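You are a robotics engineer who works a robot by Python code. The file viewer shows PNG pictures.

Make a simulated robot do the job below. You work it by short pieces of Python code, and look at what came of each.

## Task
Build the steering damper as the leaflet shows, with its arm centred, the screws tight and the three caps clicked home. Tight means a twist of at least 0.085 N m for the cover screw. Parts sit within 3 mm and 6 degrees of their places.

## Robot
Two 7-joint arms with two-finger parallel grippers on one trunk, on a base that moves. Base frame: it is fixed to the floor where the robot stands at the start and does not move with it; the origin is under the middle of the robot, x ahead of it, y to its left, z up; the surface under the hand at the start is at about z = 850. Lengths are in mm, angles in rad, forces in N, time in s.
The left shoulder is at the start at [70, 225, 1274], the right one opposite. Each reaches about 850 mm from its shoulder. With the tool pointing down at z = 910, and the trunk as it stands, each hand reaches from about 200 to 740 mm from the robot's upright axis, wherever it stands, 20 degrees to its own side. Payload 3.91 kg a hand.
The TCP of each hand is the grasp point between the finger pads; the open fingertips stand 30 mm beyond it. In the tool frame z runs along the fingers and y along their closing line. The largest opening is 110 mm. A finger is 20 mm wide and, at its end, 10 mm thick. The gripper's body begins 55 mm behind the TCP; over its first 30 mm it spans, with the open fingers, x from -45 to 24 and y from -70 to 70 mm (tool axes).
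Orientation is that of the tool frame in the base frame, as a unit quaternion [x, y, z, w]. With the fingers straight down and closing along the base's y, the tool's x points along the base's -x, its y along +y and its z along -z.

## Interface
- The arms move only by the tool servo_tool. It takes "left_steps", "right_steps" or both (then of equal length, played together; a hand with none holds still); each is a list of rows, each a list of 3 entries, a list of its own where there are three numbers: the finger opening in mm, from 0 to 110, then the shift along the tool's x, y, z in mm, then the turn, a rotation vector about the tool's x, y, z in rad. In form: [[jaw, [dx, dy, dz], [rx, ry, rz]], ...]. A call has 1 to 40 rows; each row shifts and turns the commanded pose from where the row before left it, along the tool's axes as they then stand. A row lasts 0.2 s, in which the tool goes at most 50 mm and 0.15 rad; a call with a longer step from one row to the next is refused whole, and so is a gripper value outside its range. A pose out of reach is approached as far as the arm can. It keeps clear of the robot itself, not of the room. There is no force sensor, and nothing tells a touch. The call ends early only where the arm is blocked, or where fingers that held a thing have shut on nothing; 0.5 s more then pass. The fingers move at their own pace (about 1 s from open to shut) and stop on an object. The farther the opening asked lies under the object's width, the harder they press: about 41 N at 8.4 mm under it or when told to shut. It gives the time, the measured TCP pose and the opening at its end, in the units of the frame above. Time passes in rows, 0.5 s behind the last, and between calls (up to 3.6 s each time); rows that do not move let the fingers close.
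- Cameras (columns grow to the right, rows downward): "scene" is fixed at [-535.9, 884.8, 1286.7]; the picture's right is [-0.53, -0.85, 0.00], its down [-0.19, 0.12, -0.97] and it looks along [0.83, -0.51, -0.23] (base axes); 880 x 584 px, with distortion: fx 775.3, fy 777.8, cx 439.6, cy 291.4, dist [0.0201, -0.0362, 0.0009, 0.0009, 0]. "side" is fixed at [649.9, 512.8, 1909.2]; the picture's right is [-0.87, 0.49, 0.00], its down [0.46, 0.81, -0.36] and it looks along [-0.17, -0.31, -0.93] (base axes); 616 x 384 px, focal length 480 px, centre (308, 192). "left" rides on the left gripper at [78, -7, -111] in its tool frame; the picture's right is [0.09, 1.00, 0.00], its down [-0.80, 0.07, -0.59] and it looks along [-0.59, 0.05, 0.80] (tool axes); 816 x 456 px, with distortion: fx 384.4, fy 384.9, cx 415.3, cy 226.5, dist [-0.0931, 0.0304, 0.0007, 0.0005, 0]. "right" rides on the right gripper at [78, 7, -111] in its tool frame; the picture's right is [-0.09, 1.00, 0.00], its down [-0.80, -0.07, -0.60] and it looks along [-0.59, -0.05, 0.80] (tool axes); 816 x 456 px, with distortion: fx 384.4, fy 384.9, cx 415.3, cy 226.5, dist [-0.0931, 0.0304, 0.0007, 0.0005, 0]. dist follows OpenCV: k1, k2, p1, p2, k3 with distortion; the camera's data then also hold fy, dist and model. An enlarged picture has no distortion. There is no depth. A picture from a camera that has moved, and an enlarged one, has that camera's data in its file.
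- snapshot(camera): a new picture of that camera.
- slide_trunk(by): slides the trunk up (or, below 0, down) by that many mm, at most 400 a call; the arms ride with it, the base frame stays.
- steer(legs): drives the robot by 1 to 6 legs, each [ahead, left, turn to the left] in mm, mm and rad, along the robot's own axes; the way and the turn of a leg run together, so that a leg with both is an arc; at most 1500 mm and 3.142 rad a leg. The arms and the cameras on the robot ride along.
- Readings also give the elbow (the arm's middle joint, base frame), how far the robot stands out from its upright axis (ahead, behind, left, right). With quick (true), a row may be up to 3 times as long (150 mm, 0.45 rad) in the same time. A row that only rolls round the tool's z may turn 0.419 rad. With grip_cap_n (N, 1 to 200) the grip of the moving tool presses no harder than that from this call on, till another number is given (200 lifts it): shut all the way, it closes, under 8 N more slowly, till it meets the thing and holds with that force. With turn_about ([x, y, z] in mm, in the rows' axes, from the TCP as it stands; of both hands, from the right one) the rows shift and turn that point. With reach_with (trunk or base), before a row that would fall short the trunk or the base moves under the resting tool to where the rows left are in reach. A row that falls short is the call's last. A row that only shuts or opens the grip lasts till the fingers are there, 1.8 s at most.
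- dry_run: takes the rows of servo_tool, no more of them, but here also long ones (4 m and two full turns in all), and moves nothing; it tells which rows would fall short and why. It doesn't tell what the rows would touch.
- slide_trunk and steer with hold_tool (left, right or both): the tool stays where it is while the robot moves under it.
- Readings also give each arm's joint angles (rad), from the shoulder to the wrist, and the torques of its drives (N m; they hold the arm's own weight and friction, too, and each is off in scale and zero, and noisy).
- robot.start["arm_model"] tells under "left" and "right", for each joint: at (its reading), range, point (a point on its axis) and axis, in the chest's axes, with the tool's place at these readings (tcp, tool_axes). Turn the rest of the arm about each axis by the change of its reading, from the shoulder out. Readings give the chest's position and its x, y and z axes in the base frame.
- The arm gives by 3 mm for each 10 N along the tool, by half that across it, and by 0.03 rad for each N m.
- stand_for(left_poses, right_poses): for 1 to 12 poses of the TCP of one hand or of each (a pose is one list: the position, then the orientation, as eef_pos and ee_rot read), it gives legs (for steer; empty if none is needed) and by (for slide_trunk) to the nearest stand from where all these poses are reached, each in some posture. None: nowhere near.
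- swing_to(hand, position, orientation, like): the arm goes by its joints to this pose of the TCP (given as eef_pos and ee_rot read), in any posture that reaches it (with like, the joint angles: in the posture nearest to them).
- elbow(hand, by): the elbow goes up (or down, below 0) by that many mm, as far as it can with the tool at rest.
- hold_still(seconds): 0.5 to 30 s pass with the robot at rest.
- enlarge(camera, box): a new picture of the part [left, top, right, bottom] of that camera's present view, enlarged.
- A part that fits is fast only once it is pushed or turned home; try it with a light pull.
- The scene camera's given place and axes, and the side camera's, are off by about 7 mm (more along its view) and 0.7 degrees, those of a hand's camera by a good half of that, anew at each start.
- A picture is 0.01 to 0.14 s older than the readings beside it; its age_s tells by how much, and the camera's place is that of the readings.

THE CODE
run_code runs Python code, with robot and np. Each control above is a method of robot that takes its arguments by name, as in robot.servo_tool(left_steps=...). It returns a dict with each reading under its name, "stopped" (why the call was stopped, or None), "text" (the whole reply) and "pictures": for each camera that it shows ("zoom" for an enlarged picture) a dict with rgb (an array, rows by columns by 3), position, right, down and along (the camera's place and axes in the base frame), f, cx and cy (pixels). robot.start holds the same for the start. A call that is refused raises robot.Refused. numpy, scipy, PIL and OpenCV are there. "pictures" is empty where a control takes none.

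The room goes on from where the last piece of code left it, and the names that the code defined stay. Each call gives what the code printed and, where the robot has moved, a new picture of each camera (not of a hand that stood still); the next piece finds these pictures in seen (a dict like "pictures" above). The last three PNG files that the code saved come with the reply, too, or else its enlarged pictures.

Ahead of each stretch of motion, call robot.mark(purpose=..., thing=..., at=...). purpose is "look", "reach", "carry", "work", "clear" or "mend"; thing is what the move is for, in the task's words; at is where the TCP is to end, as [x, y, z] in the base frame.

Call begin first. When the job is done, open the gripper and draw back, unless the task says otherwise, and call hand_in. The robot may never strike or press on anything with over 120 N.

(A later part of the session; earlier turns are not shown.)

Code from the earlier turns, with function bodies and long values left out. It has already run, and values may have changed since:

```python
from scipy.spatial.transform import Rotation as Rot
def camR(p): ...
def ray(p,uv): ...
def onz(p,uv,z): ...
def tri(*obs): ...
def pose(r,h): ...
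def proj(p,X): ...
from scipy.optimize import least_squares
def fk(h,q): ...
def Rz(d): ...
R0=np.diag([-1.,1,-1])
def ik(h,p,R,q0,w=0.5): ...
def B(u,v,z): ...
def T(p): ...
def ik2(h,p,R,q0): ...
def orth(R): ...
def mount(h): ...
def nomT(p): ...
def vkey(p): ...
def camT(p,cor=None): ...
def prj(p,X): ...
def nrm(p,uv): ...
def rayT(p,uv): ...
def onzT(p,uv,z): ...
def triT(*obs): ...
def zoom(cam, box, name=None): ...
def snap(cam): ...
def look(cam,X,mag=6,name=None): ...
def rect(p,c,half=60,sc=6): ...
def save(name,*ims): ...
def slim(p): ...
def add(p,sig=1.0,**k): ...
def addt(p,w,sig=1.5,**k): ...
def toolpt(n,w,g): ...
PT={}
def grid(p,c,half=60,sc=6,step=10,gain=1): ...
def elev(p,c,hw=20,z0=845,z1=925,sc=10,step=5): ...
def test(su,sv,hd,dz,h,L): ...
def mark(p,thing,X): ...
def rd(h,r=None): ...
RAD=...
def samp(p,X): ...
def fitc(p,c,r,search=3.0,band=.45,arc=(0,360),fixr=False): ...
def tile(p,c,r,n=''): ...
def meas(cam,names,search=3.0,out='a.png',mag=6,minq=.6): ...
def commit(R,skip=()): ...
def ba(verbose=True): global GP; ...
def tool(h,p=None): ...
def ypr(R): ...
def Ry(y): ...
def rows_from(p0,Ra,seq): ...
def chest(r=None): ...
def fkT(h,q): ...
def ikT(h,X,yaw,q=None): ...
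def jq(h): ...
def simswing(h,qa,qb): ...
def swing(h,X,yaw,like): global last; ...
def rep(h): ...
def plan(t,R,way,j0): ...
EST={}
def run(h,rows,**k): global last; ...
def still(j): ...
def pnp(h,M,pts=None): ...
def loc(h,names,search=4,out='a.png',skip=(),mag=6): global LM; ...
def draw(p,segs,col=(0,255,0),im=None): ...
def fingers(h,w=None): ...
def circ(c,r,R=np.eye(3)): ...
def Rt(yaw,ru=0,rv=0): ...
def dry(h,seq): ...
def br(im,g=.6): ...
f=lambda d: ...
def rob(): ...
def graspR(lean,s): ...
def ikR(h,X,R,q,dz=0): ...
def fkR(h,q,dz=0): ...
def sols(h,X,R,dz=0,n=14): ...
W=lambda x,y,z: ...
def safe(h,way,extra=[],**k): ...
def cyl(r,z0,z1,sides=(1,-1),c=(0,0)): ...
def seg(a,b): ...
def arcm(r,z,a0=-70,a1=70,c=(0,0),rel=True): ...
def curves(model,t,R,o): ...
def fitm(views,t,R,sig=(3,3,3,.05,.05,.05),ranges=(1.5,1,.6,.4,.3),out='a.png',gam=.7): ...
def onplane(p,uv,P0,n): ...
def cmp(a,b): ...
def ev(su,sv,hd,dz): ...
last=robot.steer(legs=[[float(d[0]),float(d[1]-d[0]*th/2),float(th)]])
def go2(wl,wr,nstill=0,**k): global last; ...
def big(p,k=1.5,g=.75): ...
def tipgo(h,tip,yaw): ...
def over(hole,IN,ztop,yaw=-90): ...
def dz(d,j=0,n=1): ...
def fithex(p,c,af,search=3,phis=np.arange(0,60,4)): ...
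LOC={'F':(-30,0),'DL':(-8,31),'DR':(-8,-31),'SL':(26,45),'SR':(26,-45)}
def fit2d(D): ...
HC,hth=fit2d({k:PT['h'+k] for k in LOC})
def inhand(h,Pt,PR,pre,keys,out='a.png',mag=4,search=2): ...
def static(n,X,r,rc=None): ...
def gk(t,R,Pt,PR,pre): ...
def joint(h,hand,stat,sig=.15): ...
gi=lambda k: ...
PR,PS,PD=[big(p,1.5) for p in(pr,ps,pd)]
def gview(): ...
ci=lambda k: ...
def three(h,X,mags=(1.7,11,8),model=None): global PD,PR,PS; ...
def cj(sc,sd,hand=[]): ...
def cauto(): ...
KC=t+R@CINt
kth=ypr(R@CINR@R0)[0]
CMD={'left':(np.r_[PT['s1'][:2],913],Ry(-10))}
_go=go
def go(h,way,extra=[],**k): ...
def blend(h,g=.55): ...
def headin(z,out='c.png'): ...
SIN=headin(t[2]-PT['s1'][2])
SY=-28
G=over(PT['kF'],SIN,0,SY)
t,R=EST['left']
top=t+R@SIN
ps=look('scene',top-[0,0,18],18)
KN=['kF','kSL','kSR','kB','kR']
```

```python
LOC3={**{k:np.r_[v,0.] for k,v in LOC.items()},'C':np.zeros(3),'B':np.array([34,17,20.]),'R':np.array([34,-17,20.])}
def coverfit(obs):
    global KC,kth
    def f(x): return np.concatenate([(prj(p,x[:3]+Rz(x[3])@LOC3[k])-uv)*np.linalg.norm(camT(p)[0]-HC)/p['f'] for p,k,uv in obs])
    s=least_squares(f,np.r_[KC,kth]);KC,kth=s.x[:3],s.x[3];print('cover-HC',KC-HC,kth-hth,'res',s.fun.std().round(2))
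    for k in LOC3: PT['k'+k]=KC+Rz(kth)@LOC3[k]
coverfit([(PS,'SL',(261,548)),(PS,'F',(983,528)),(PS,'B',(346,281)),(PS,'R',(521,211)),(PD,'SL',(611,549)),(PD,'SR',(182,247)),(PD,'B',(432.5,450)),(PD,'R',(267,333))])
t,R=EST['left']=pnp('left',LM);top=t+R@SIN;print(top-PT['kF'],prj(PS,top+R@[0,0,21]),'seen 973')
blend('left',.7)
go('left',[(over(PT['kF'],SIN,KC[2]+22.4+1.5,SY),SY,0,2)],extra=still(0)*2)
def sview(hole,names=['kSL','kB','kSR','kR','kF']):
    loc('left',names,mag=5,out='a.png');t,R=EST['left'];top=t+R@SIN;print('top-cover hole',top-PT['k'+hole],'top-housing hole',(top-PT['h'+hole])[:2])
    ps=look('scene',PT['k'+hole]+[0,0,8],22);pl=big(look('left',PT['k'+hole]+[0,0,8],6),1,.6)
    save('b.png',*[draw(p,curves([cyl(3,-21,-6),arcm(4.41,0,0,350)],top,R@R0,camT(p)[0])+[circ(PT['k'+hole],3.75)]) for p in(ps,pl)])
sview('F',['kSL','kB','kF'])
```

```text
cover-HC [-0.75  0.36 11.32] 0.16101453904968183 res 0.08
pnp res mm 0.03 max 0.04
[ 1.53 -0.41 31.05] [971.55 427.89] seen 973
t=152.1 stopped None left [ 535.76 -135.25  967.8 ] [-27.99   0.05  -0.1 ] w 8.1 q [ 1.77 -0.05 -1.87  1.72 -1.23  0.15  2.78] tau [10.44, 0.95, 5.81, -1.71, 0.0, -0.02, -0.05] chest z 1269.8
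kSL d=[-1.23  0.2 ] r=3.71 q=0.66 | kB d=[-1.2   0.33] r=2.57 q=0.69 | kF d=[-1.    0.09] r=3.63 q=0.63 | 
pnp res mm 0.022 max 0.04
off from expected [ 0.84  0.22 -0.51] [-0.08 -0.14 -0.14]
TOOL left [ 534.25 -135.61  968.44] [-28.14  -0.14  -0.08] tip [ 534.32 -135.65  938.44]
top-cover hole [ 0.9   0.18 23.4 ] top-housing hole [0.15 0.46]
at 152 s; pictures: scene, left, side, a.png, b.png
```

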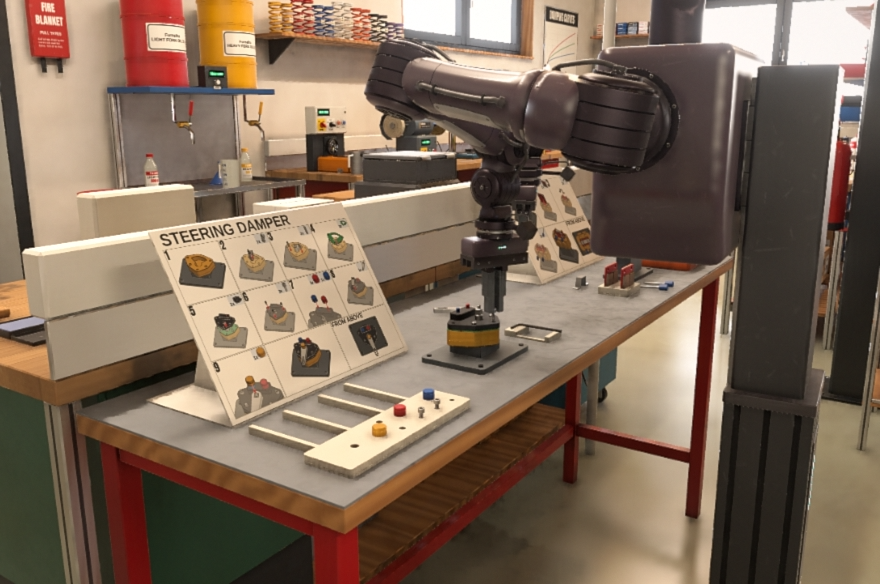

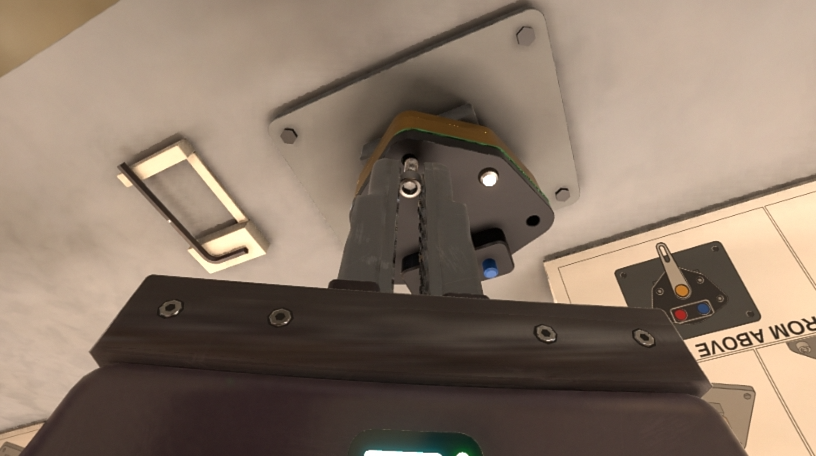

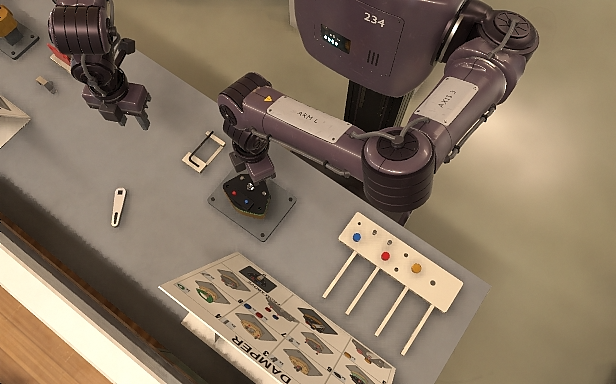

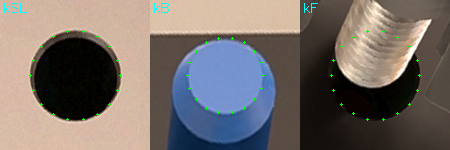

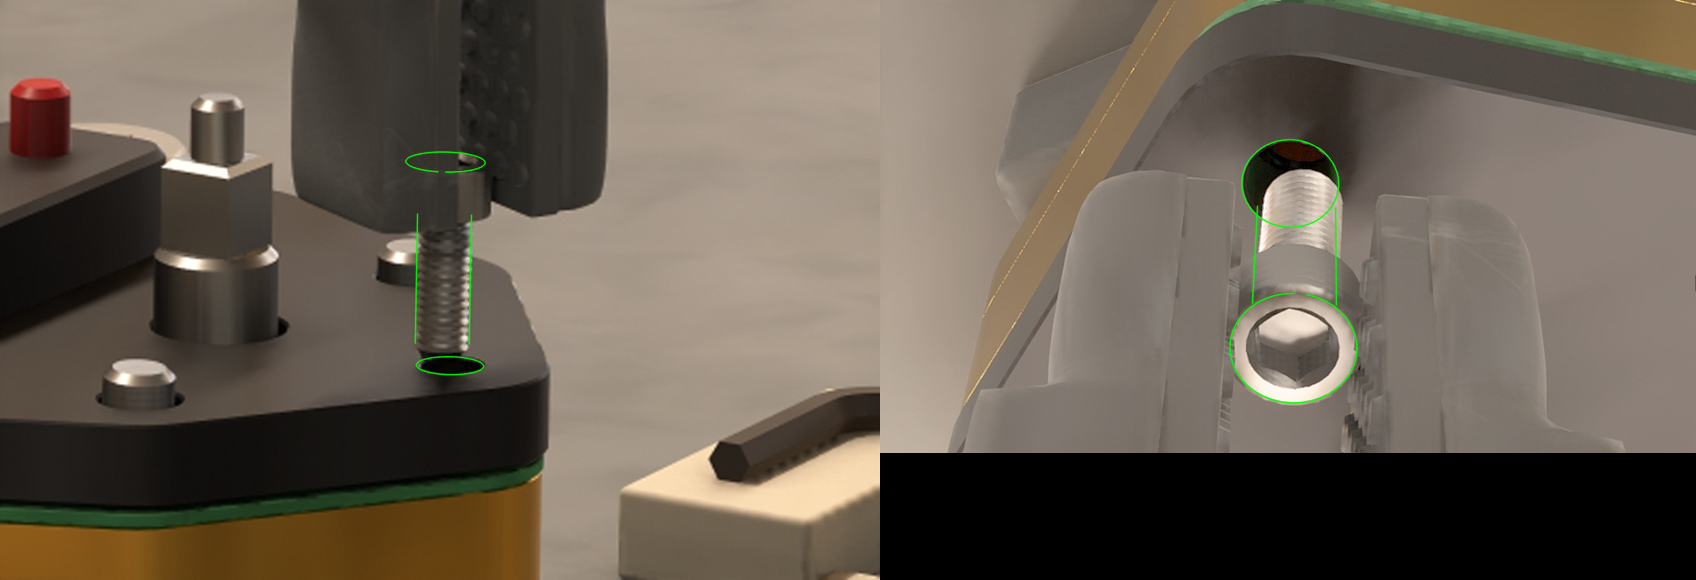

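```python
t,R=EST['left']
go('left',[(t+[-.4,-.45,-.8],R,0,1),(t+[-.4,-.45,-4],R,0,1.6),(t+[-.3,-.7,-15.5],R,0,2.3)],extra=still(0)*2)
sview('F',['kSL','kB']);headin(SIN[2],None)
```

```text
t=154.2 stopped None left [ 533.83 -135.12  953.9 ] [-27.99  -0.1    0.21] w 8.1 q [ 1.76 -0.07 -1.9   1.71 -1.2   0.13  2.78] tau [8.89, -0.48, 4.81, -0.37, 0.99, 0.15, 0.02] chest z 1270.2
kSL d=[-0.21 -0.24] r=3.72 q=0.72 | kB d=[-0.47 -0.24] r=2.50 q=0.61 | 
pnp res mm 0.032 max 0.03
off from expected [-1.66  0.74  2.39] [0.1  0.04 0.31]
TOOL left [ 532.29 -135.56  955.33] [-27.83  -0.1    0.03] tip [ 532.34 -135.55  925.33]
top-cover hole [-1.07  0.27 10.28] top-housing hole [-1.82  0.55]
head in tool [-1.81 -0.09 25.36] r 4.40 q 0.72
at 154 s; pictures: scene, left, side, a.png, b.png
```

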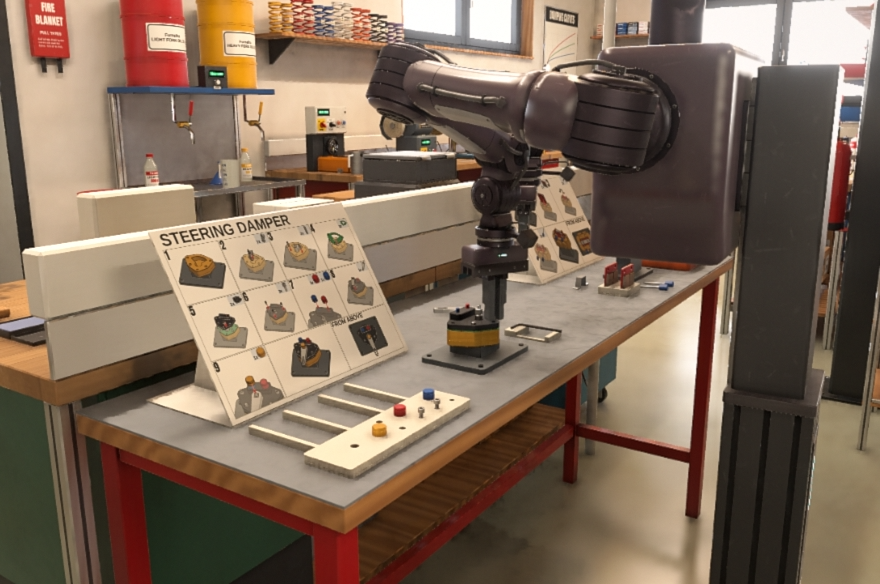

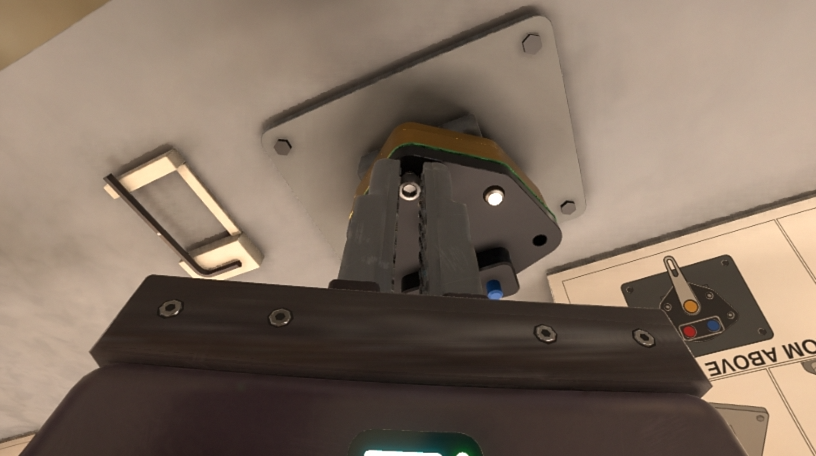

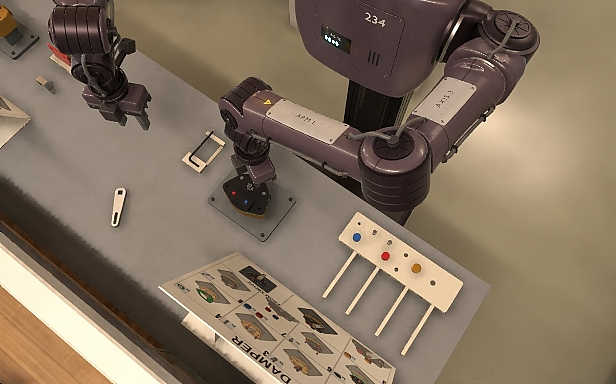

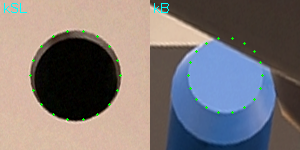

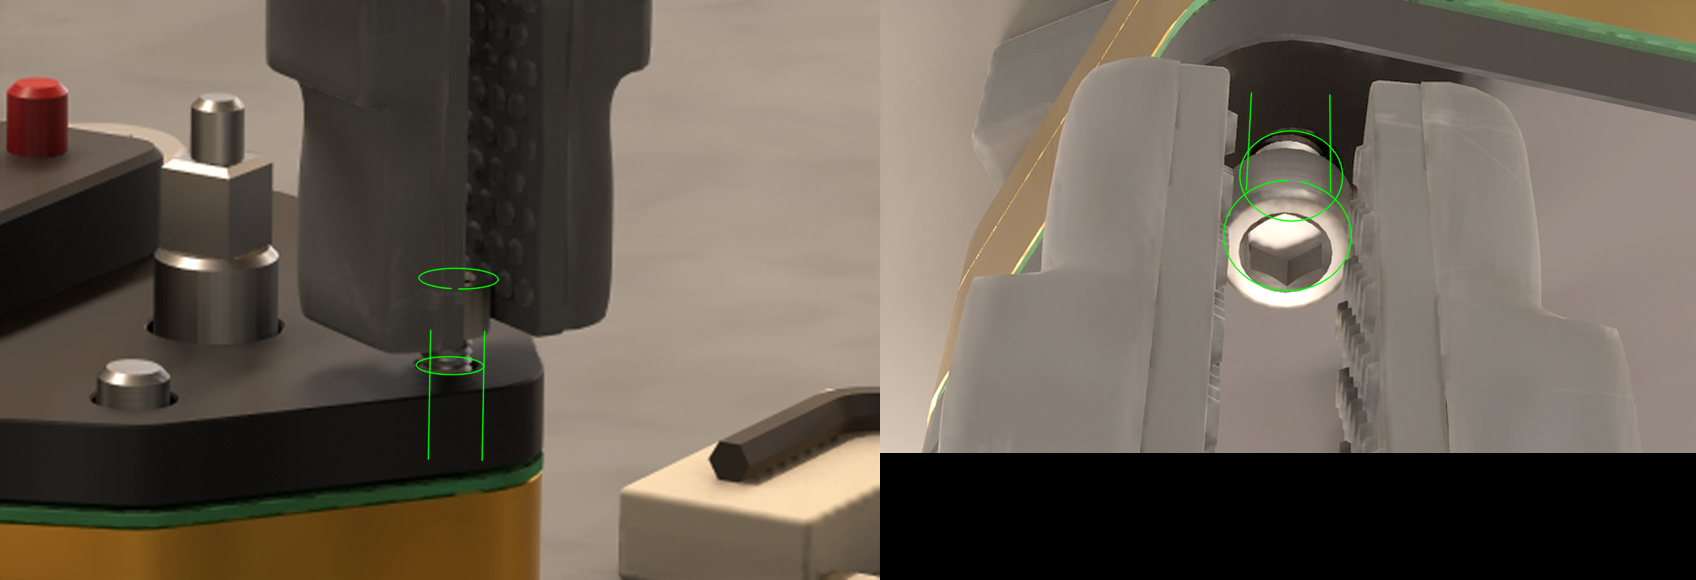

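```python
BN=['bFL','bFR','bBL','bBR']
for n in BN: RAD[n]=5
_fitc=fitc
def meas(cam,names,search=3.0,out='a.png',mag=6,minq=.55):
    R={};tl=[];s=snap(cam);H,W=s['rgb'].shape[:2]
    for n in names:
        u,v=prj(s,PT[n])
        if not(5<u<W-5 and 5<v<H-5): continue
        p=look(cam,PT[n],mag)
        if n in BN: c,r,q,_=fithex(p,PT[n],8.6,search,[30]);r/=2
        else: c,r,q=fitc(p,PT[n],RAD[n],search)
        tl.append(tile(p,c,r,n));print('%s %s r%.2f q%.2f'%(n,(c-PT[n])[:2],r,q),end=' | ')
        if q>=minq: R[n]=(p,prj(p,c))
    print()
    if out: save(out,*tl)
    return R
loc('left',BN,mag=5,out='c.png');t,R=EST['left']
M=meas('left',['kSL','kB'],1.5,None)
I=headin(SIN[2],None);pl=look('left',t+R@I,7)
PS=big(look('scene',PT['kF']+[0,0,8],40),1.2,.6);save('a.png',PS['rgb'])
PD=big(look('side',HC+[5,0,15],9),1.5,.65);save('b.png',draw(PD,[circ(PT[k],RAD[k]) for k in KN]))
for z in(928,929,930,931,932): X=onzT(pl,prj(pl,t+R@I),z);print(z,(X-PT['hF'])[:2],prj(PS,X),prj(PS,X-[0,0,6]), prj(PS,X+5*camT(PS)[1][:,0])[0])
```

```text
bFL [-0.47 -0.39] r4.38 q0.96 | bFR [-0.16 -0.3 ] r4.38 q0.98 | bBL [-0.37 -0.12] r4.39 q0.94 | bBR [ 2.33 -3.75] r4.35 q0.44 | 
pnp res mm 0.018 max 0.03
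off from expected [0.4  0.27 0.06] [ 0.02  0.07 -0.11]
TOOL left [ 532.69 -135.3   955.38] [-27.94  -0.03   0.05] tip [ 532.7  -135.27  925.38]
kSL [0.47 0.2 ] r3.72 q0.74 | kB [0.35 0.14] r2.51 q0.60 | 
head in tool [-1.82 -0.1  25.35] r 4.39 q 0.73
928 [ 0.87 -0.35] [529.02 348.02] [527.99 410.25] 582.7634595632037
929 [ 0.32 -0.1 ] [533.07 339.08] [532.04 401.35] 586.8493156426941
930 [-0.24  0.14] [537.14 330.13] [536.1  392.43] 590.939527689186
931 [-0.79  0.39] [541.2  321.16] [540.16 383.52] 595.0341026722961
932 [-1.35  0.64] [545.27 312.19] [544.23 374.59] 599.1330475765185
at 154 s; pictures: c.png, a.png, b.png
```

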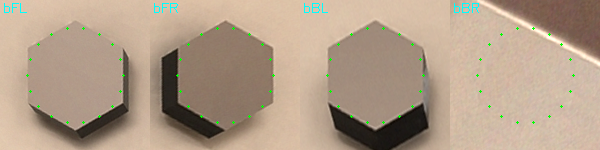

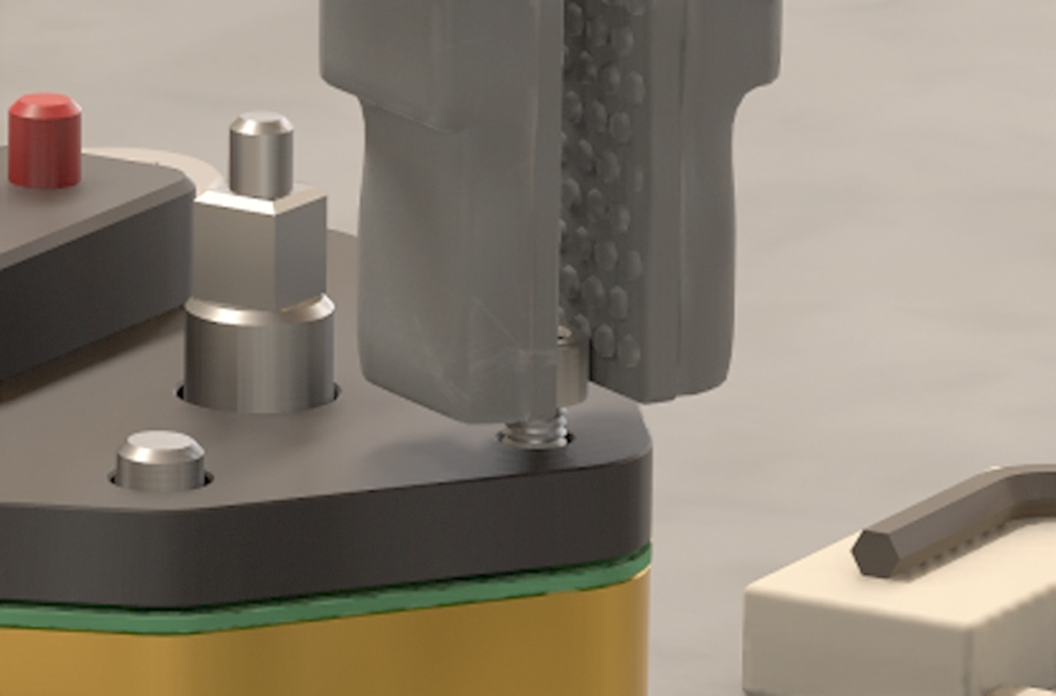

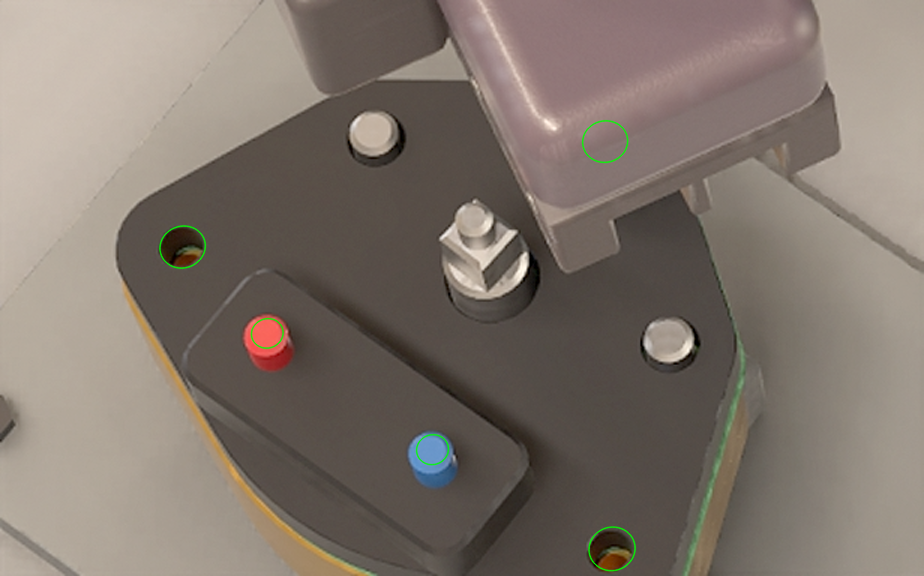

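```python
commit(LM)
def roll(a,j=0,step=.3,dzz=0):
    n=int(np.ceil(abs(a)/step));return [[float(j),[0,0,dzz/n],[0,0,float(a)/n]]]*n
print([l for l in last['text'].split('\n') if 'allow' in l])
AB=R.T@(np.r_[PT['hF'][:2],929.7]-t);print(AB)
for a in(3.5,4.5,5.0,5.6):
    print(a,robot.dry_run(left_steps=roll(a))['text'][:200])
def hexang(z=None,out='c.png'):
    t,R=tool('left');X=t+R@[AB[0],AB[1],AB[2] if z is None else z];pl=look('left',X,8);c,r,q=fitc(pl,X,4.41,2.0);print('head in tool',R.T@(c-t),'r %.2f q %.2f'%(r,q))
    return br(pl['rgb'][100:360,270:540],.7)
H0=hexang();save('a.png',H0)
```

```text
["left joints allow a turn about the tool's z of: [2.967, -0.349]"]
[-2.12 -0.11 25.68]
3.5 every row is in reach
4.5 every row is in reach
5.0 every row is in reach
5.6 every row is in reach
head in tool [-2.03 -0.07 25.68] r 4.40 q 0.68
at 154 s; pictures: scene, side, a.png
```

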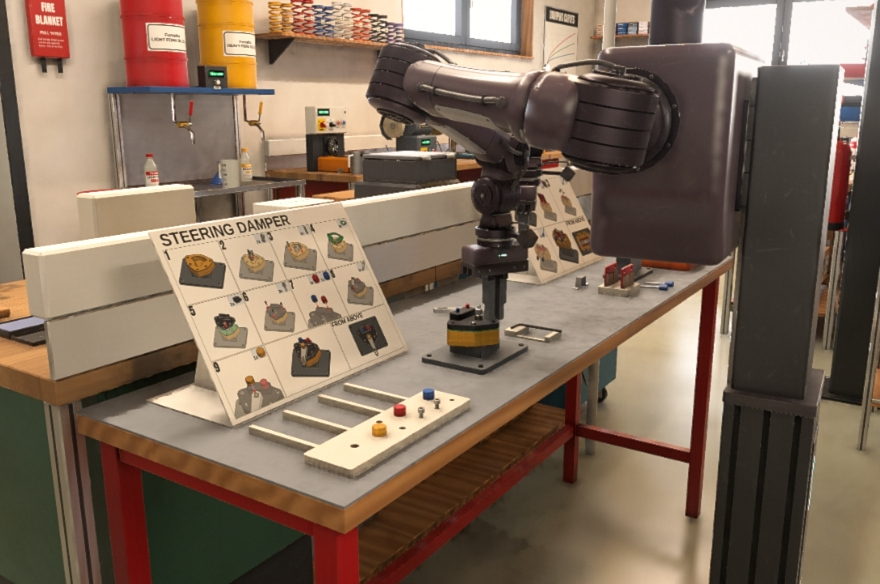

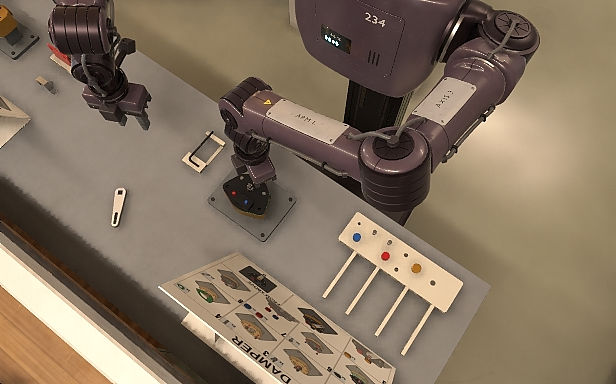

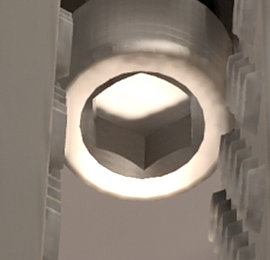

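```python
mark('work','cover screw',[*PT['hF'][:2],955])
rows=roll(2.7);rows[0][1]=[0.,0.,0.]
try: run('left',[[0.,[.8,0,-.5],[0,0,0]]]+rows+still(0),turn_about=[-2.0,-.1,25.7])
except robot.Refused as ex:
    print(ex);run('left',[[0.,[.8,0,-.5],[0,0,0]]]+roll(2.7,step=.145)+still(0),turn_about=[-2.0,-.1,25.7])
print([l for l in last['text'].split('\n') if 'allow' in l or 'reach' in l])
loc('left',BN,mag=5,out=None);commit(LM)
H1=hexang();ps=big(look('scene',PT['kF']+[0,0,8],40),1,.6);save('a.png',H0,H1,ps['rgb'][100:480,200:700])
```

```text
t=156.8 stopped None left [ 536.54 -135.94  953.7 ] [177.59  -0.05   0.22] w 8.1 q [ 2.02 -0.18 -2.13  1.75 -0.87  0.32  0.24] tau [9.35, 1.74, 3.81, -3.6, 0.55, -0.03, -0.08] chest z 1269.0
["left joints allow a turn about the tool's z of: [1.222, -2.967]"]
bFL [ 0.11 -0.3 ] r4.35 q0.87 | bFR [-0.01  0.24] r4.35 q0.94 | 
pnp res mm 0.004 max 0.0
off from expected [ 3.69 -1.11 -0.37] [  -0.01    0.25 -154.54]
TOOL left [ 536.38 -136.41  955.01] [177.51   0.06   0.12] tip [ 536.35 -136.35  925.01]
head in tool [-1.9  -0.02 25.68] r 4.73 q 0.57
at 157 s; pictures: scene, left, side, a.png
```

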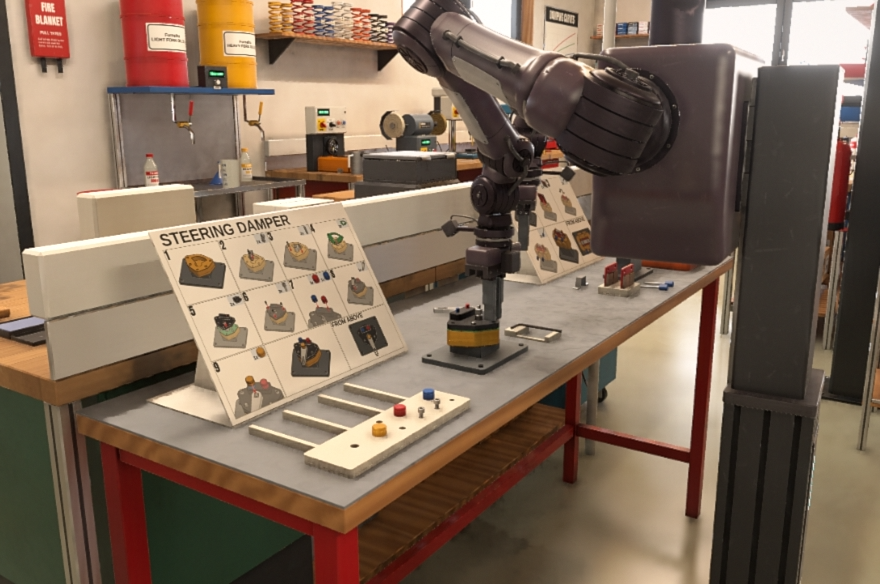

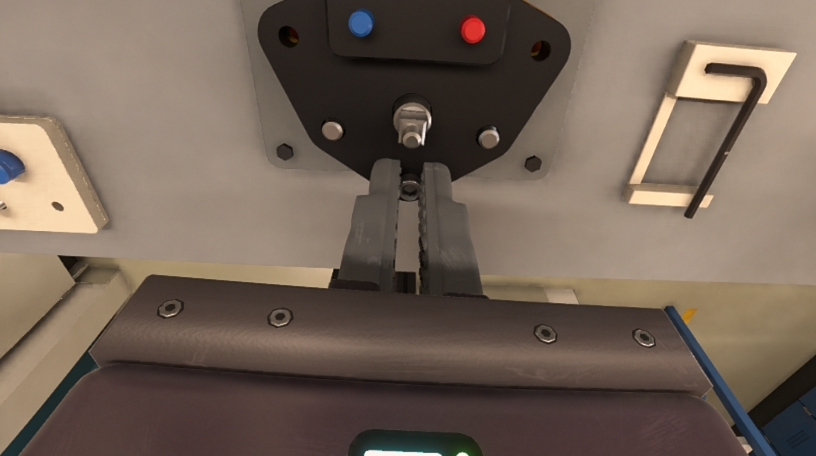

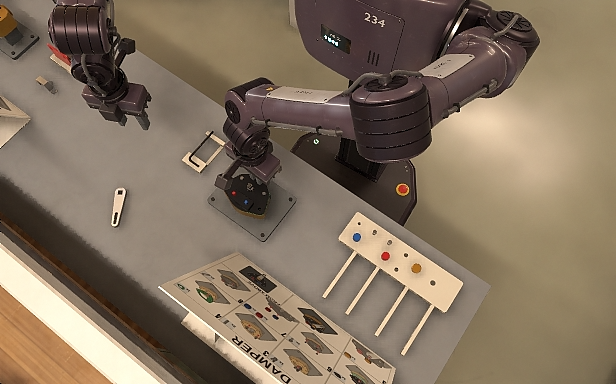

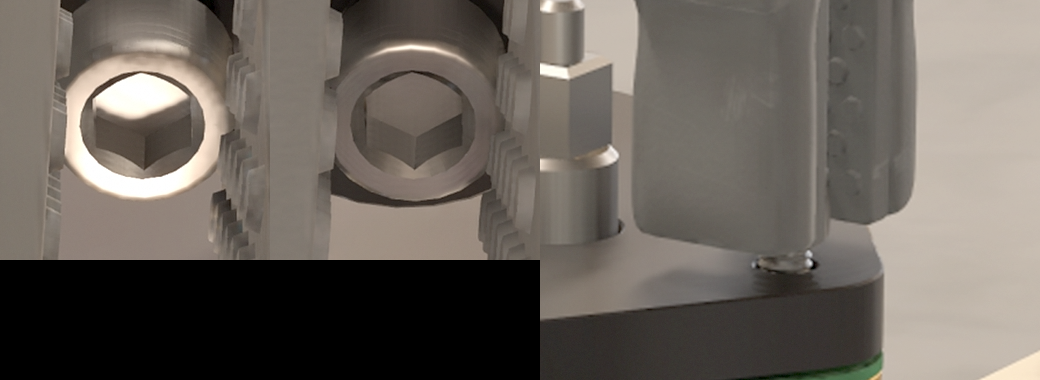

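```python
FP=[]
def fprof():
    t,R=EST['left'];tip=t+R@[0,0,30];ps=look('scene',tip+[0,0,10],24);FP.append((ps,t,R));return elev(big(ps,1,.6),tip,22,tip[2]-6,tip[2]+24,14,2)
e1=fprof()
assert robot.dry_run(left_steps=roll(2.6))['text'].startswith('every')
run('left',roll(2.58)+still(0),turn_about=[-2.0,-.1,25.7]);TURN=5.28
loc('left',BN,mag=5,out=None);commit(LM)
H1=hexang();save('a.png',e1,fprof(),H1)
```

```text
t=159.0 stopped None left [ 534.22 -137.62  954.3 ] [29.61  0.12  0.11] w 8.1 q [ 2.05 -0.2  -2.15  1.76 -0.83  0.34 -2.31] tau [9.52, 2.06, 4.3, -4.38, 0.65, 0.04, -0.06] chest z 1268.6
bFL [ 0.75 -2.59] r4.36 q0.87 | bFR [ 0.69 -1.81] r4.36 q0.94 | bBL [-0.34 -1.67] r4.20 q0.31 | bBR [ 0.3  -1.82] r4.38 q0.93 | 
pnp res mm 0.022 max 0.04
off from expected [-3.72 -0.77 -0.47] [  -0.27    0.41 -147.81]
TOOL left [ 532.66 -137.18  954.54] [29.7   0.17  0.17] tip [ 532.57 -137.09  924.54]
head in tool [-2.02 -0.13 25.68] r 4.42 q 0.83
at 159 s; pictures: scene, left, side, a.png
```

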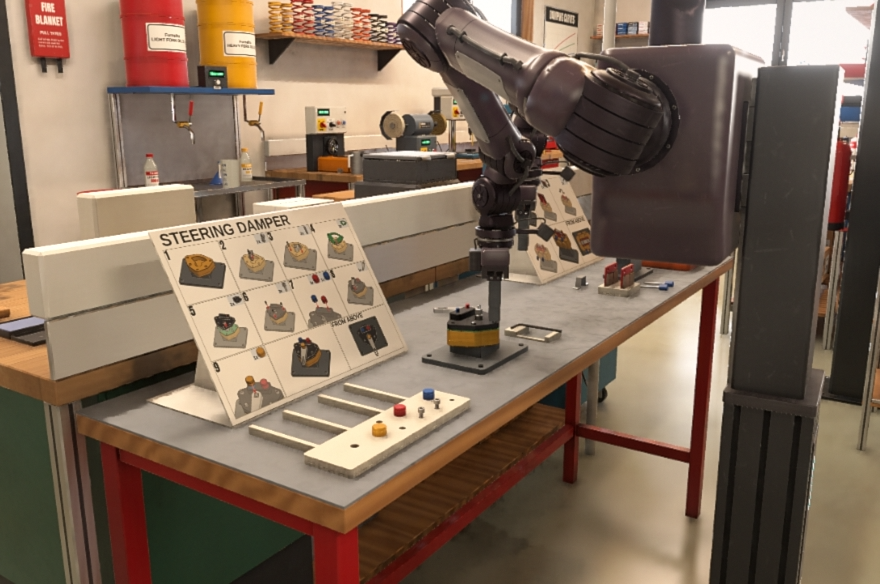

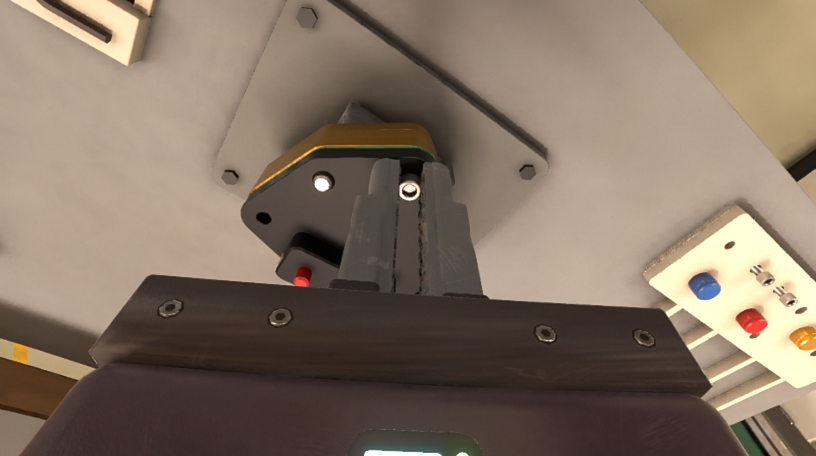

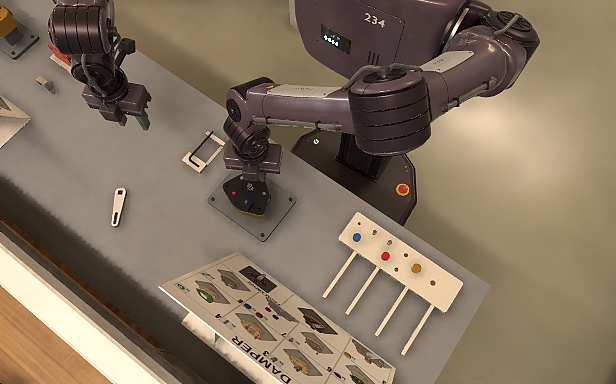

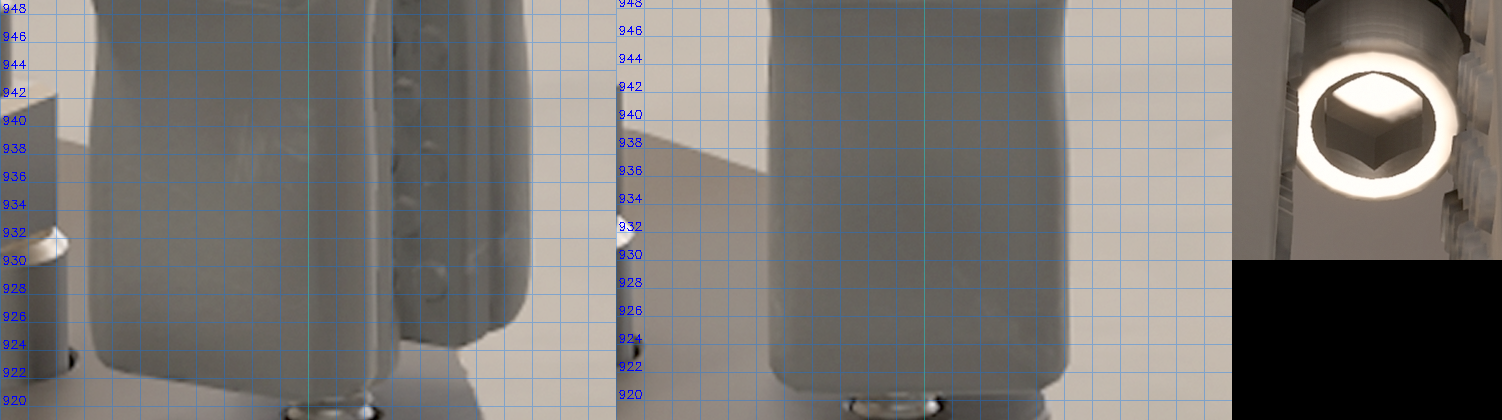

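```python
rep('left')
print(EST['left'],CMD['left'],AB,TURN)
```

```text
t=159.0 stopped None left [ 534.22 -137.62  954.3 ] [29.61  0.12  0.11] w 8.1 q [ 2.05 -0.2  -2.15  1.76 -0.83  0.34 -2.31] tau [9.52, 2.06, 4.3, -4.38, 0.65, 0.04, -0.06] chest z 1268.6
(array([ 532.66, -137.18,  954.54]), array([[-0.87, -0.5 , -0.  ],
       [-0.5 ,  0.87,  0.  ],
       [ 0.  ,  0.  , -1.  ]])) (array([ 533.95, -136.31,  952.94]), array([[-0.88,  0.47,  0.  ],
       [ 0.47,  0.88, -0.  ],
       [-0.  , -0.  , -1.  ]])) [-2.12 -0.11 25.68] 5.28
at 159 s; pictures: none, as the robot has not moved
```

```python
TA_=[-2.0,-.1,25.7]
mark('work','front cover screw',(532.7,-137.2,953))
s=run('left',still(16)+roll(-5.3,16,.41)+still(16)+still(0)+roll(5.5,0,.37,.3)+still(0),turn_about=TA_)
TURN+=5.5
def hstate(names=None):
    global HT
    loc('left',names or BN,mag=5,out='a.png');t,R=EST['left'];return t,R
print(last['text'][:200])
p=snap('left');save('b.png',br(p['rgb'],.7))
ps=look('scene',PT['kF']+[0,0,6],22);save('c.png',draw(ps,[circ(np.r_[PT['hF'][:2],z],4.41) for z in (928.0,)]))
```

```text
t=166.5 stopped None left [ 533.79 -136.87  951.6 ] [17.92 -0.12  0.11] w 8.3 q [ 2.05 -0.2  -2.15  1.77 -0.83  0.33 -2.52] tau [9.39, 1.89, 4.94, -1.87, 0.84, 0.34, -0.07] chest z 1267.7
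t: 166.5
left_eef_pos: [541.8, 100.6, 951.6]
left_ee_rot: [-0.365, 0.931, 0.001, 0.001]
left_gripper_width: 8.3
left_joint angles: [2.046, -0.204, -2.152, 1.77, -0.826, 0.326, -2.515]
left_joint torqu
at 166 s; pictures: scene, left, side, b.png, c.png
```

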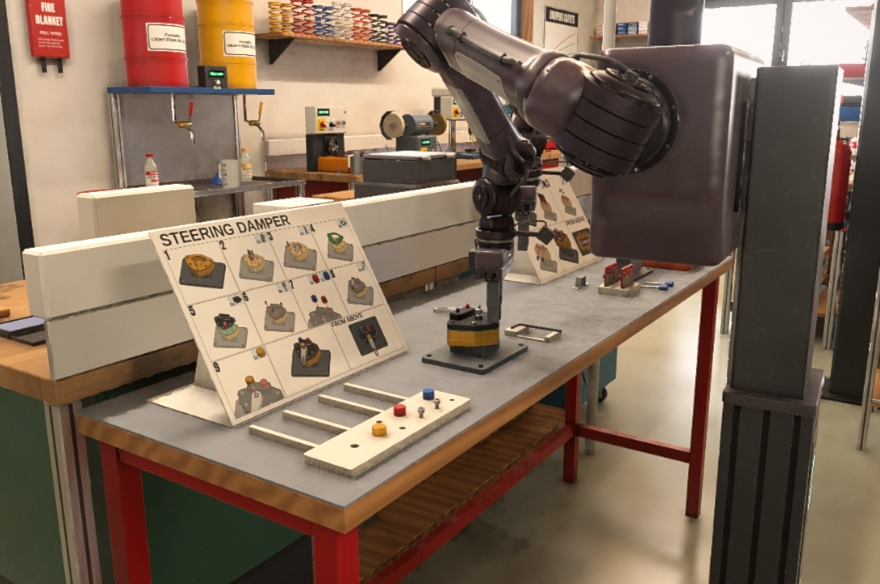

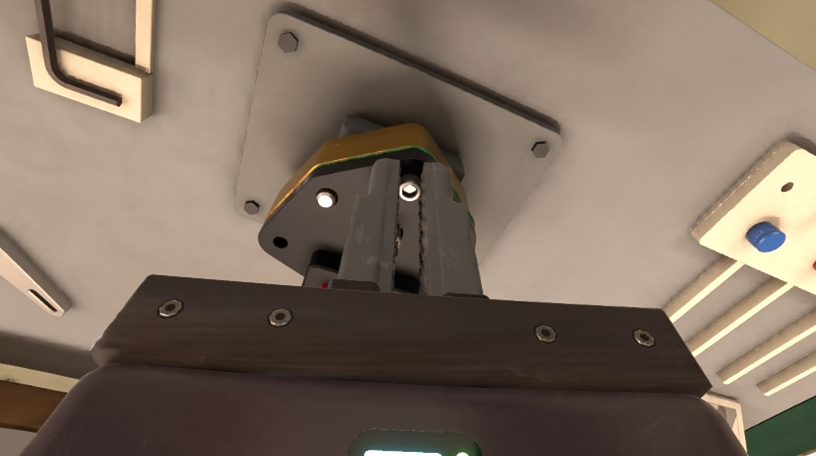

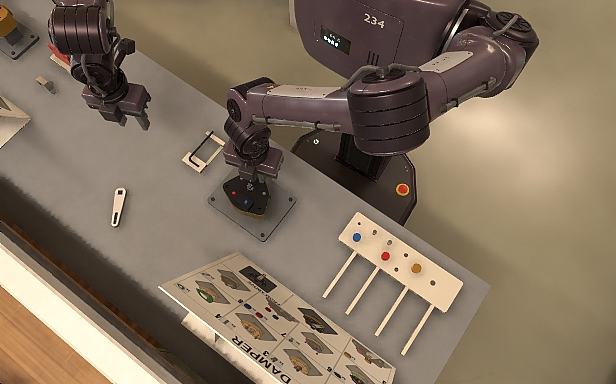

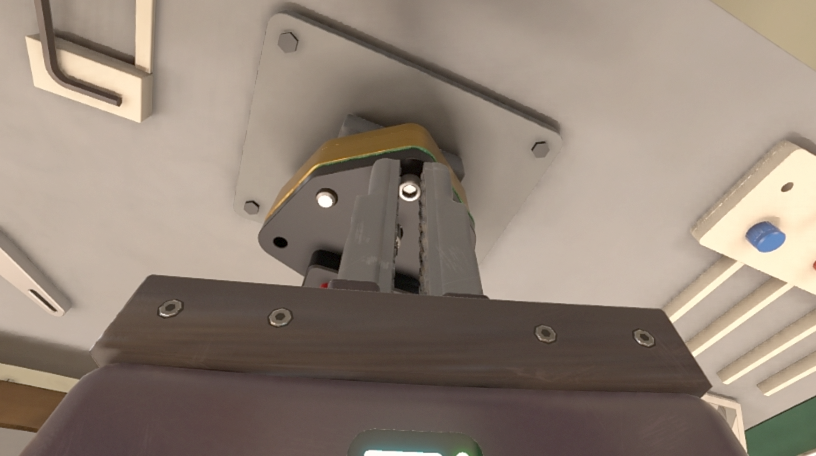

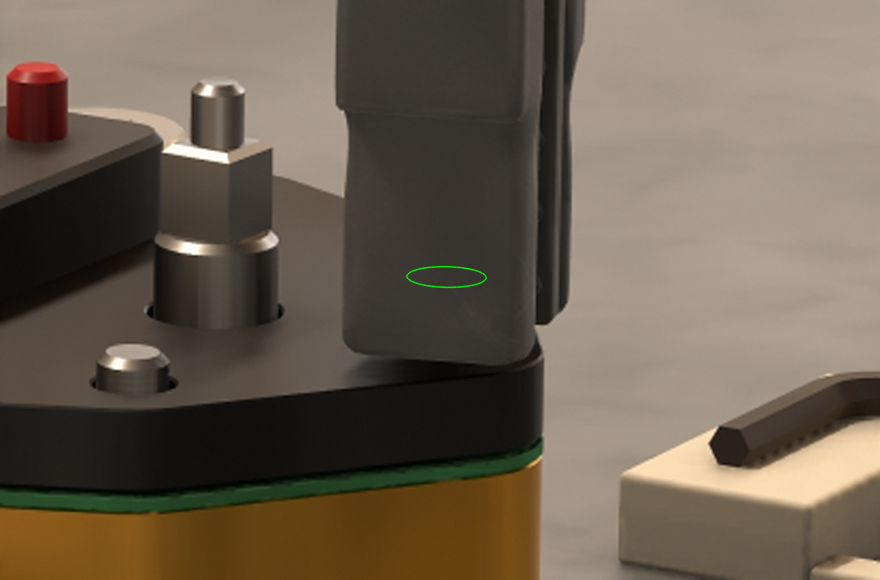

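```python
def headz(hole='F',z0=927,out='b.png'):
    t,R=EST['left'];t0,R0_=tool('left')
    X=t0+R0_@(R.T@(np.r_[PT['h'+hole][:2],z0]-t));pl=look('left',X,8);c,r,q=fitc(pl,X,4.41,2.0)
    o=camT(pl)[0];oc=t+R@(R0_.T@(o-t0));cc=t+R@(R0_.T@(c-t0));d=cc-oc
    s=(PT['h'+hole][:2]-oc[:2])@d[:2]/(d[:2]@d[:2]);P=oc+s*d
    print('head top on axis',P,'lateral miss',P[:2]-PT['h'+hole][:2],'r %.2f q %.2f'%(r*s,q),'in tool',R.T@(P-t))
    save(out,draw(big(pl,1,.7),[circ(c,r)]));return P
loc('left',['bFL','bFR','bBR','kSR'],mag=5,out='a.png');P=headz()
```

```text
bFL [-0.04  0.06] r4.38 q0.98 | bFR [ 0.12 -0.08] r4.39 q0.94 | bBR [0.26 0.07] r4.39 q0.93 | kSR [0.33 0.16] r3.72 q0.74 | 
pnp res mm 0.022 max 0.04
off from expected [ 0.04  0.29 -1.99] [  0.14  -0.37 -11.87]
TOOL left [ 532.7  -136.89  952.55] [17.83 -0.25  0.3 ] tip [ 532.83 -136.73  922.55]
head top on axis [ 534.49 -136.28  927.8 ] lateral miss [-0.03  0.08] r 4.41 q 0.88 in tool [-1.74 -0.06 24.76]
at 166 s; pictures: a.png, b.png
```

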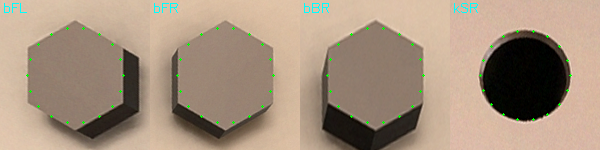

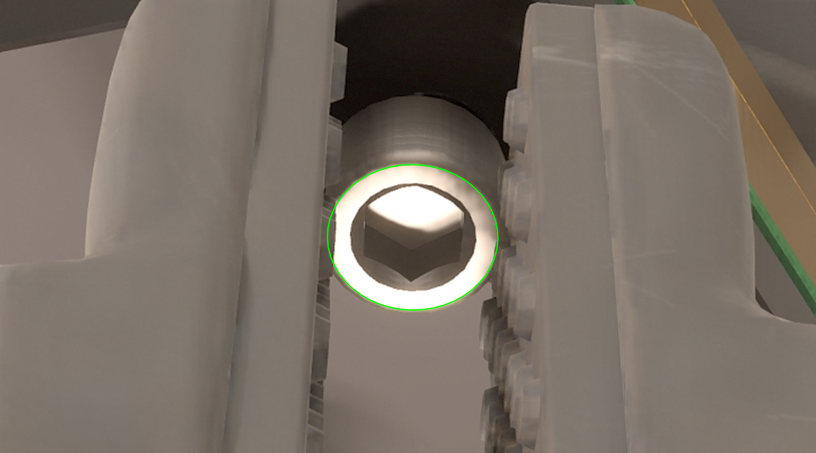

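```python
TA_=[-1.8,-.1,25]
mark('work','front cover screw',(532.7,-137,952))
s=run('left',still(16)+roll(-5.5,16,.41)+still(16)+still(0)+roll(5.5,0,.37,.5)+still(0),turn_about=TA_)
TURN+=5.5
loc('left',['bFL','bFR','bBR','kSR'],mag=5,out='a.png');P=headz()
ps=look('scene',PT['kF']+[0,0,6],22);save('c.png',br(ps['rgb'],.7))
```

```text
t=174.5 stopped None left [ 533.39 -137.01  951.8 ] [17.92  0.22  0.13] w 8.7 q [ 2.06 -0.21 -2.16  1.77 -0.81  0.34 -2.51] tau [10.82, 3.47, 5.9, -5.76, 0.52, 0.15, 0.02] chest z 1268.5
bFL [-0.52 -0.97] r4.37 q0.98 | bFR [-0.32 -0.51] r4.37 q0.96 | bBR [-0.73 -0.29] r4.37 q0.93 | kSR [-0.67 -0.37] r3.70 q0.73 | 
pnp res mm 0.022 max 0.03
off from expected [-0.33 -0.19  0.25] [-0.04  0.34 -0.  ]
TOOL left [ 532.37 -137.08  952.81] [17.82  0.09  0.26] tip [ 532.32 -136.94  922.81]
head top on axis [ 534.5  -136.31  926.91] lateral miss [-0.02  0.05] r 4.41 q 0.89 in tool [-2.26 -0.05 25.9 ]
at 174 s; pictures: scene, side, a.png, b.png, c.png
```

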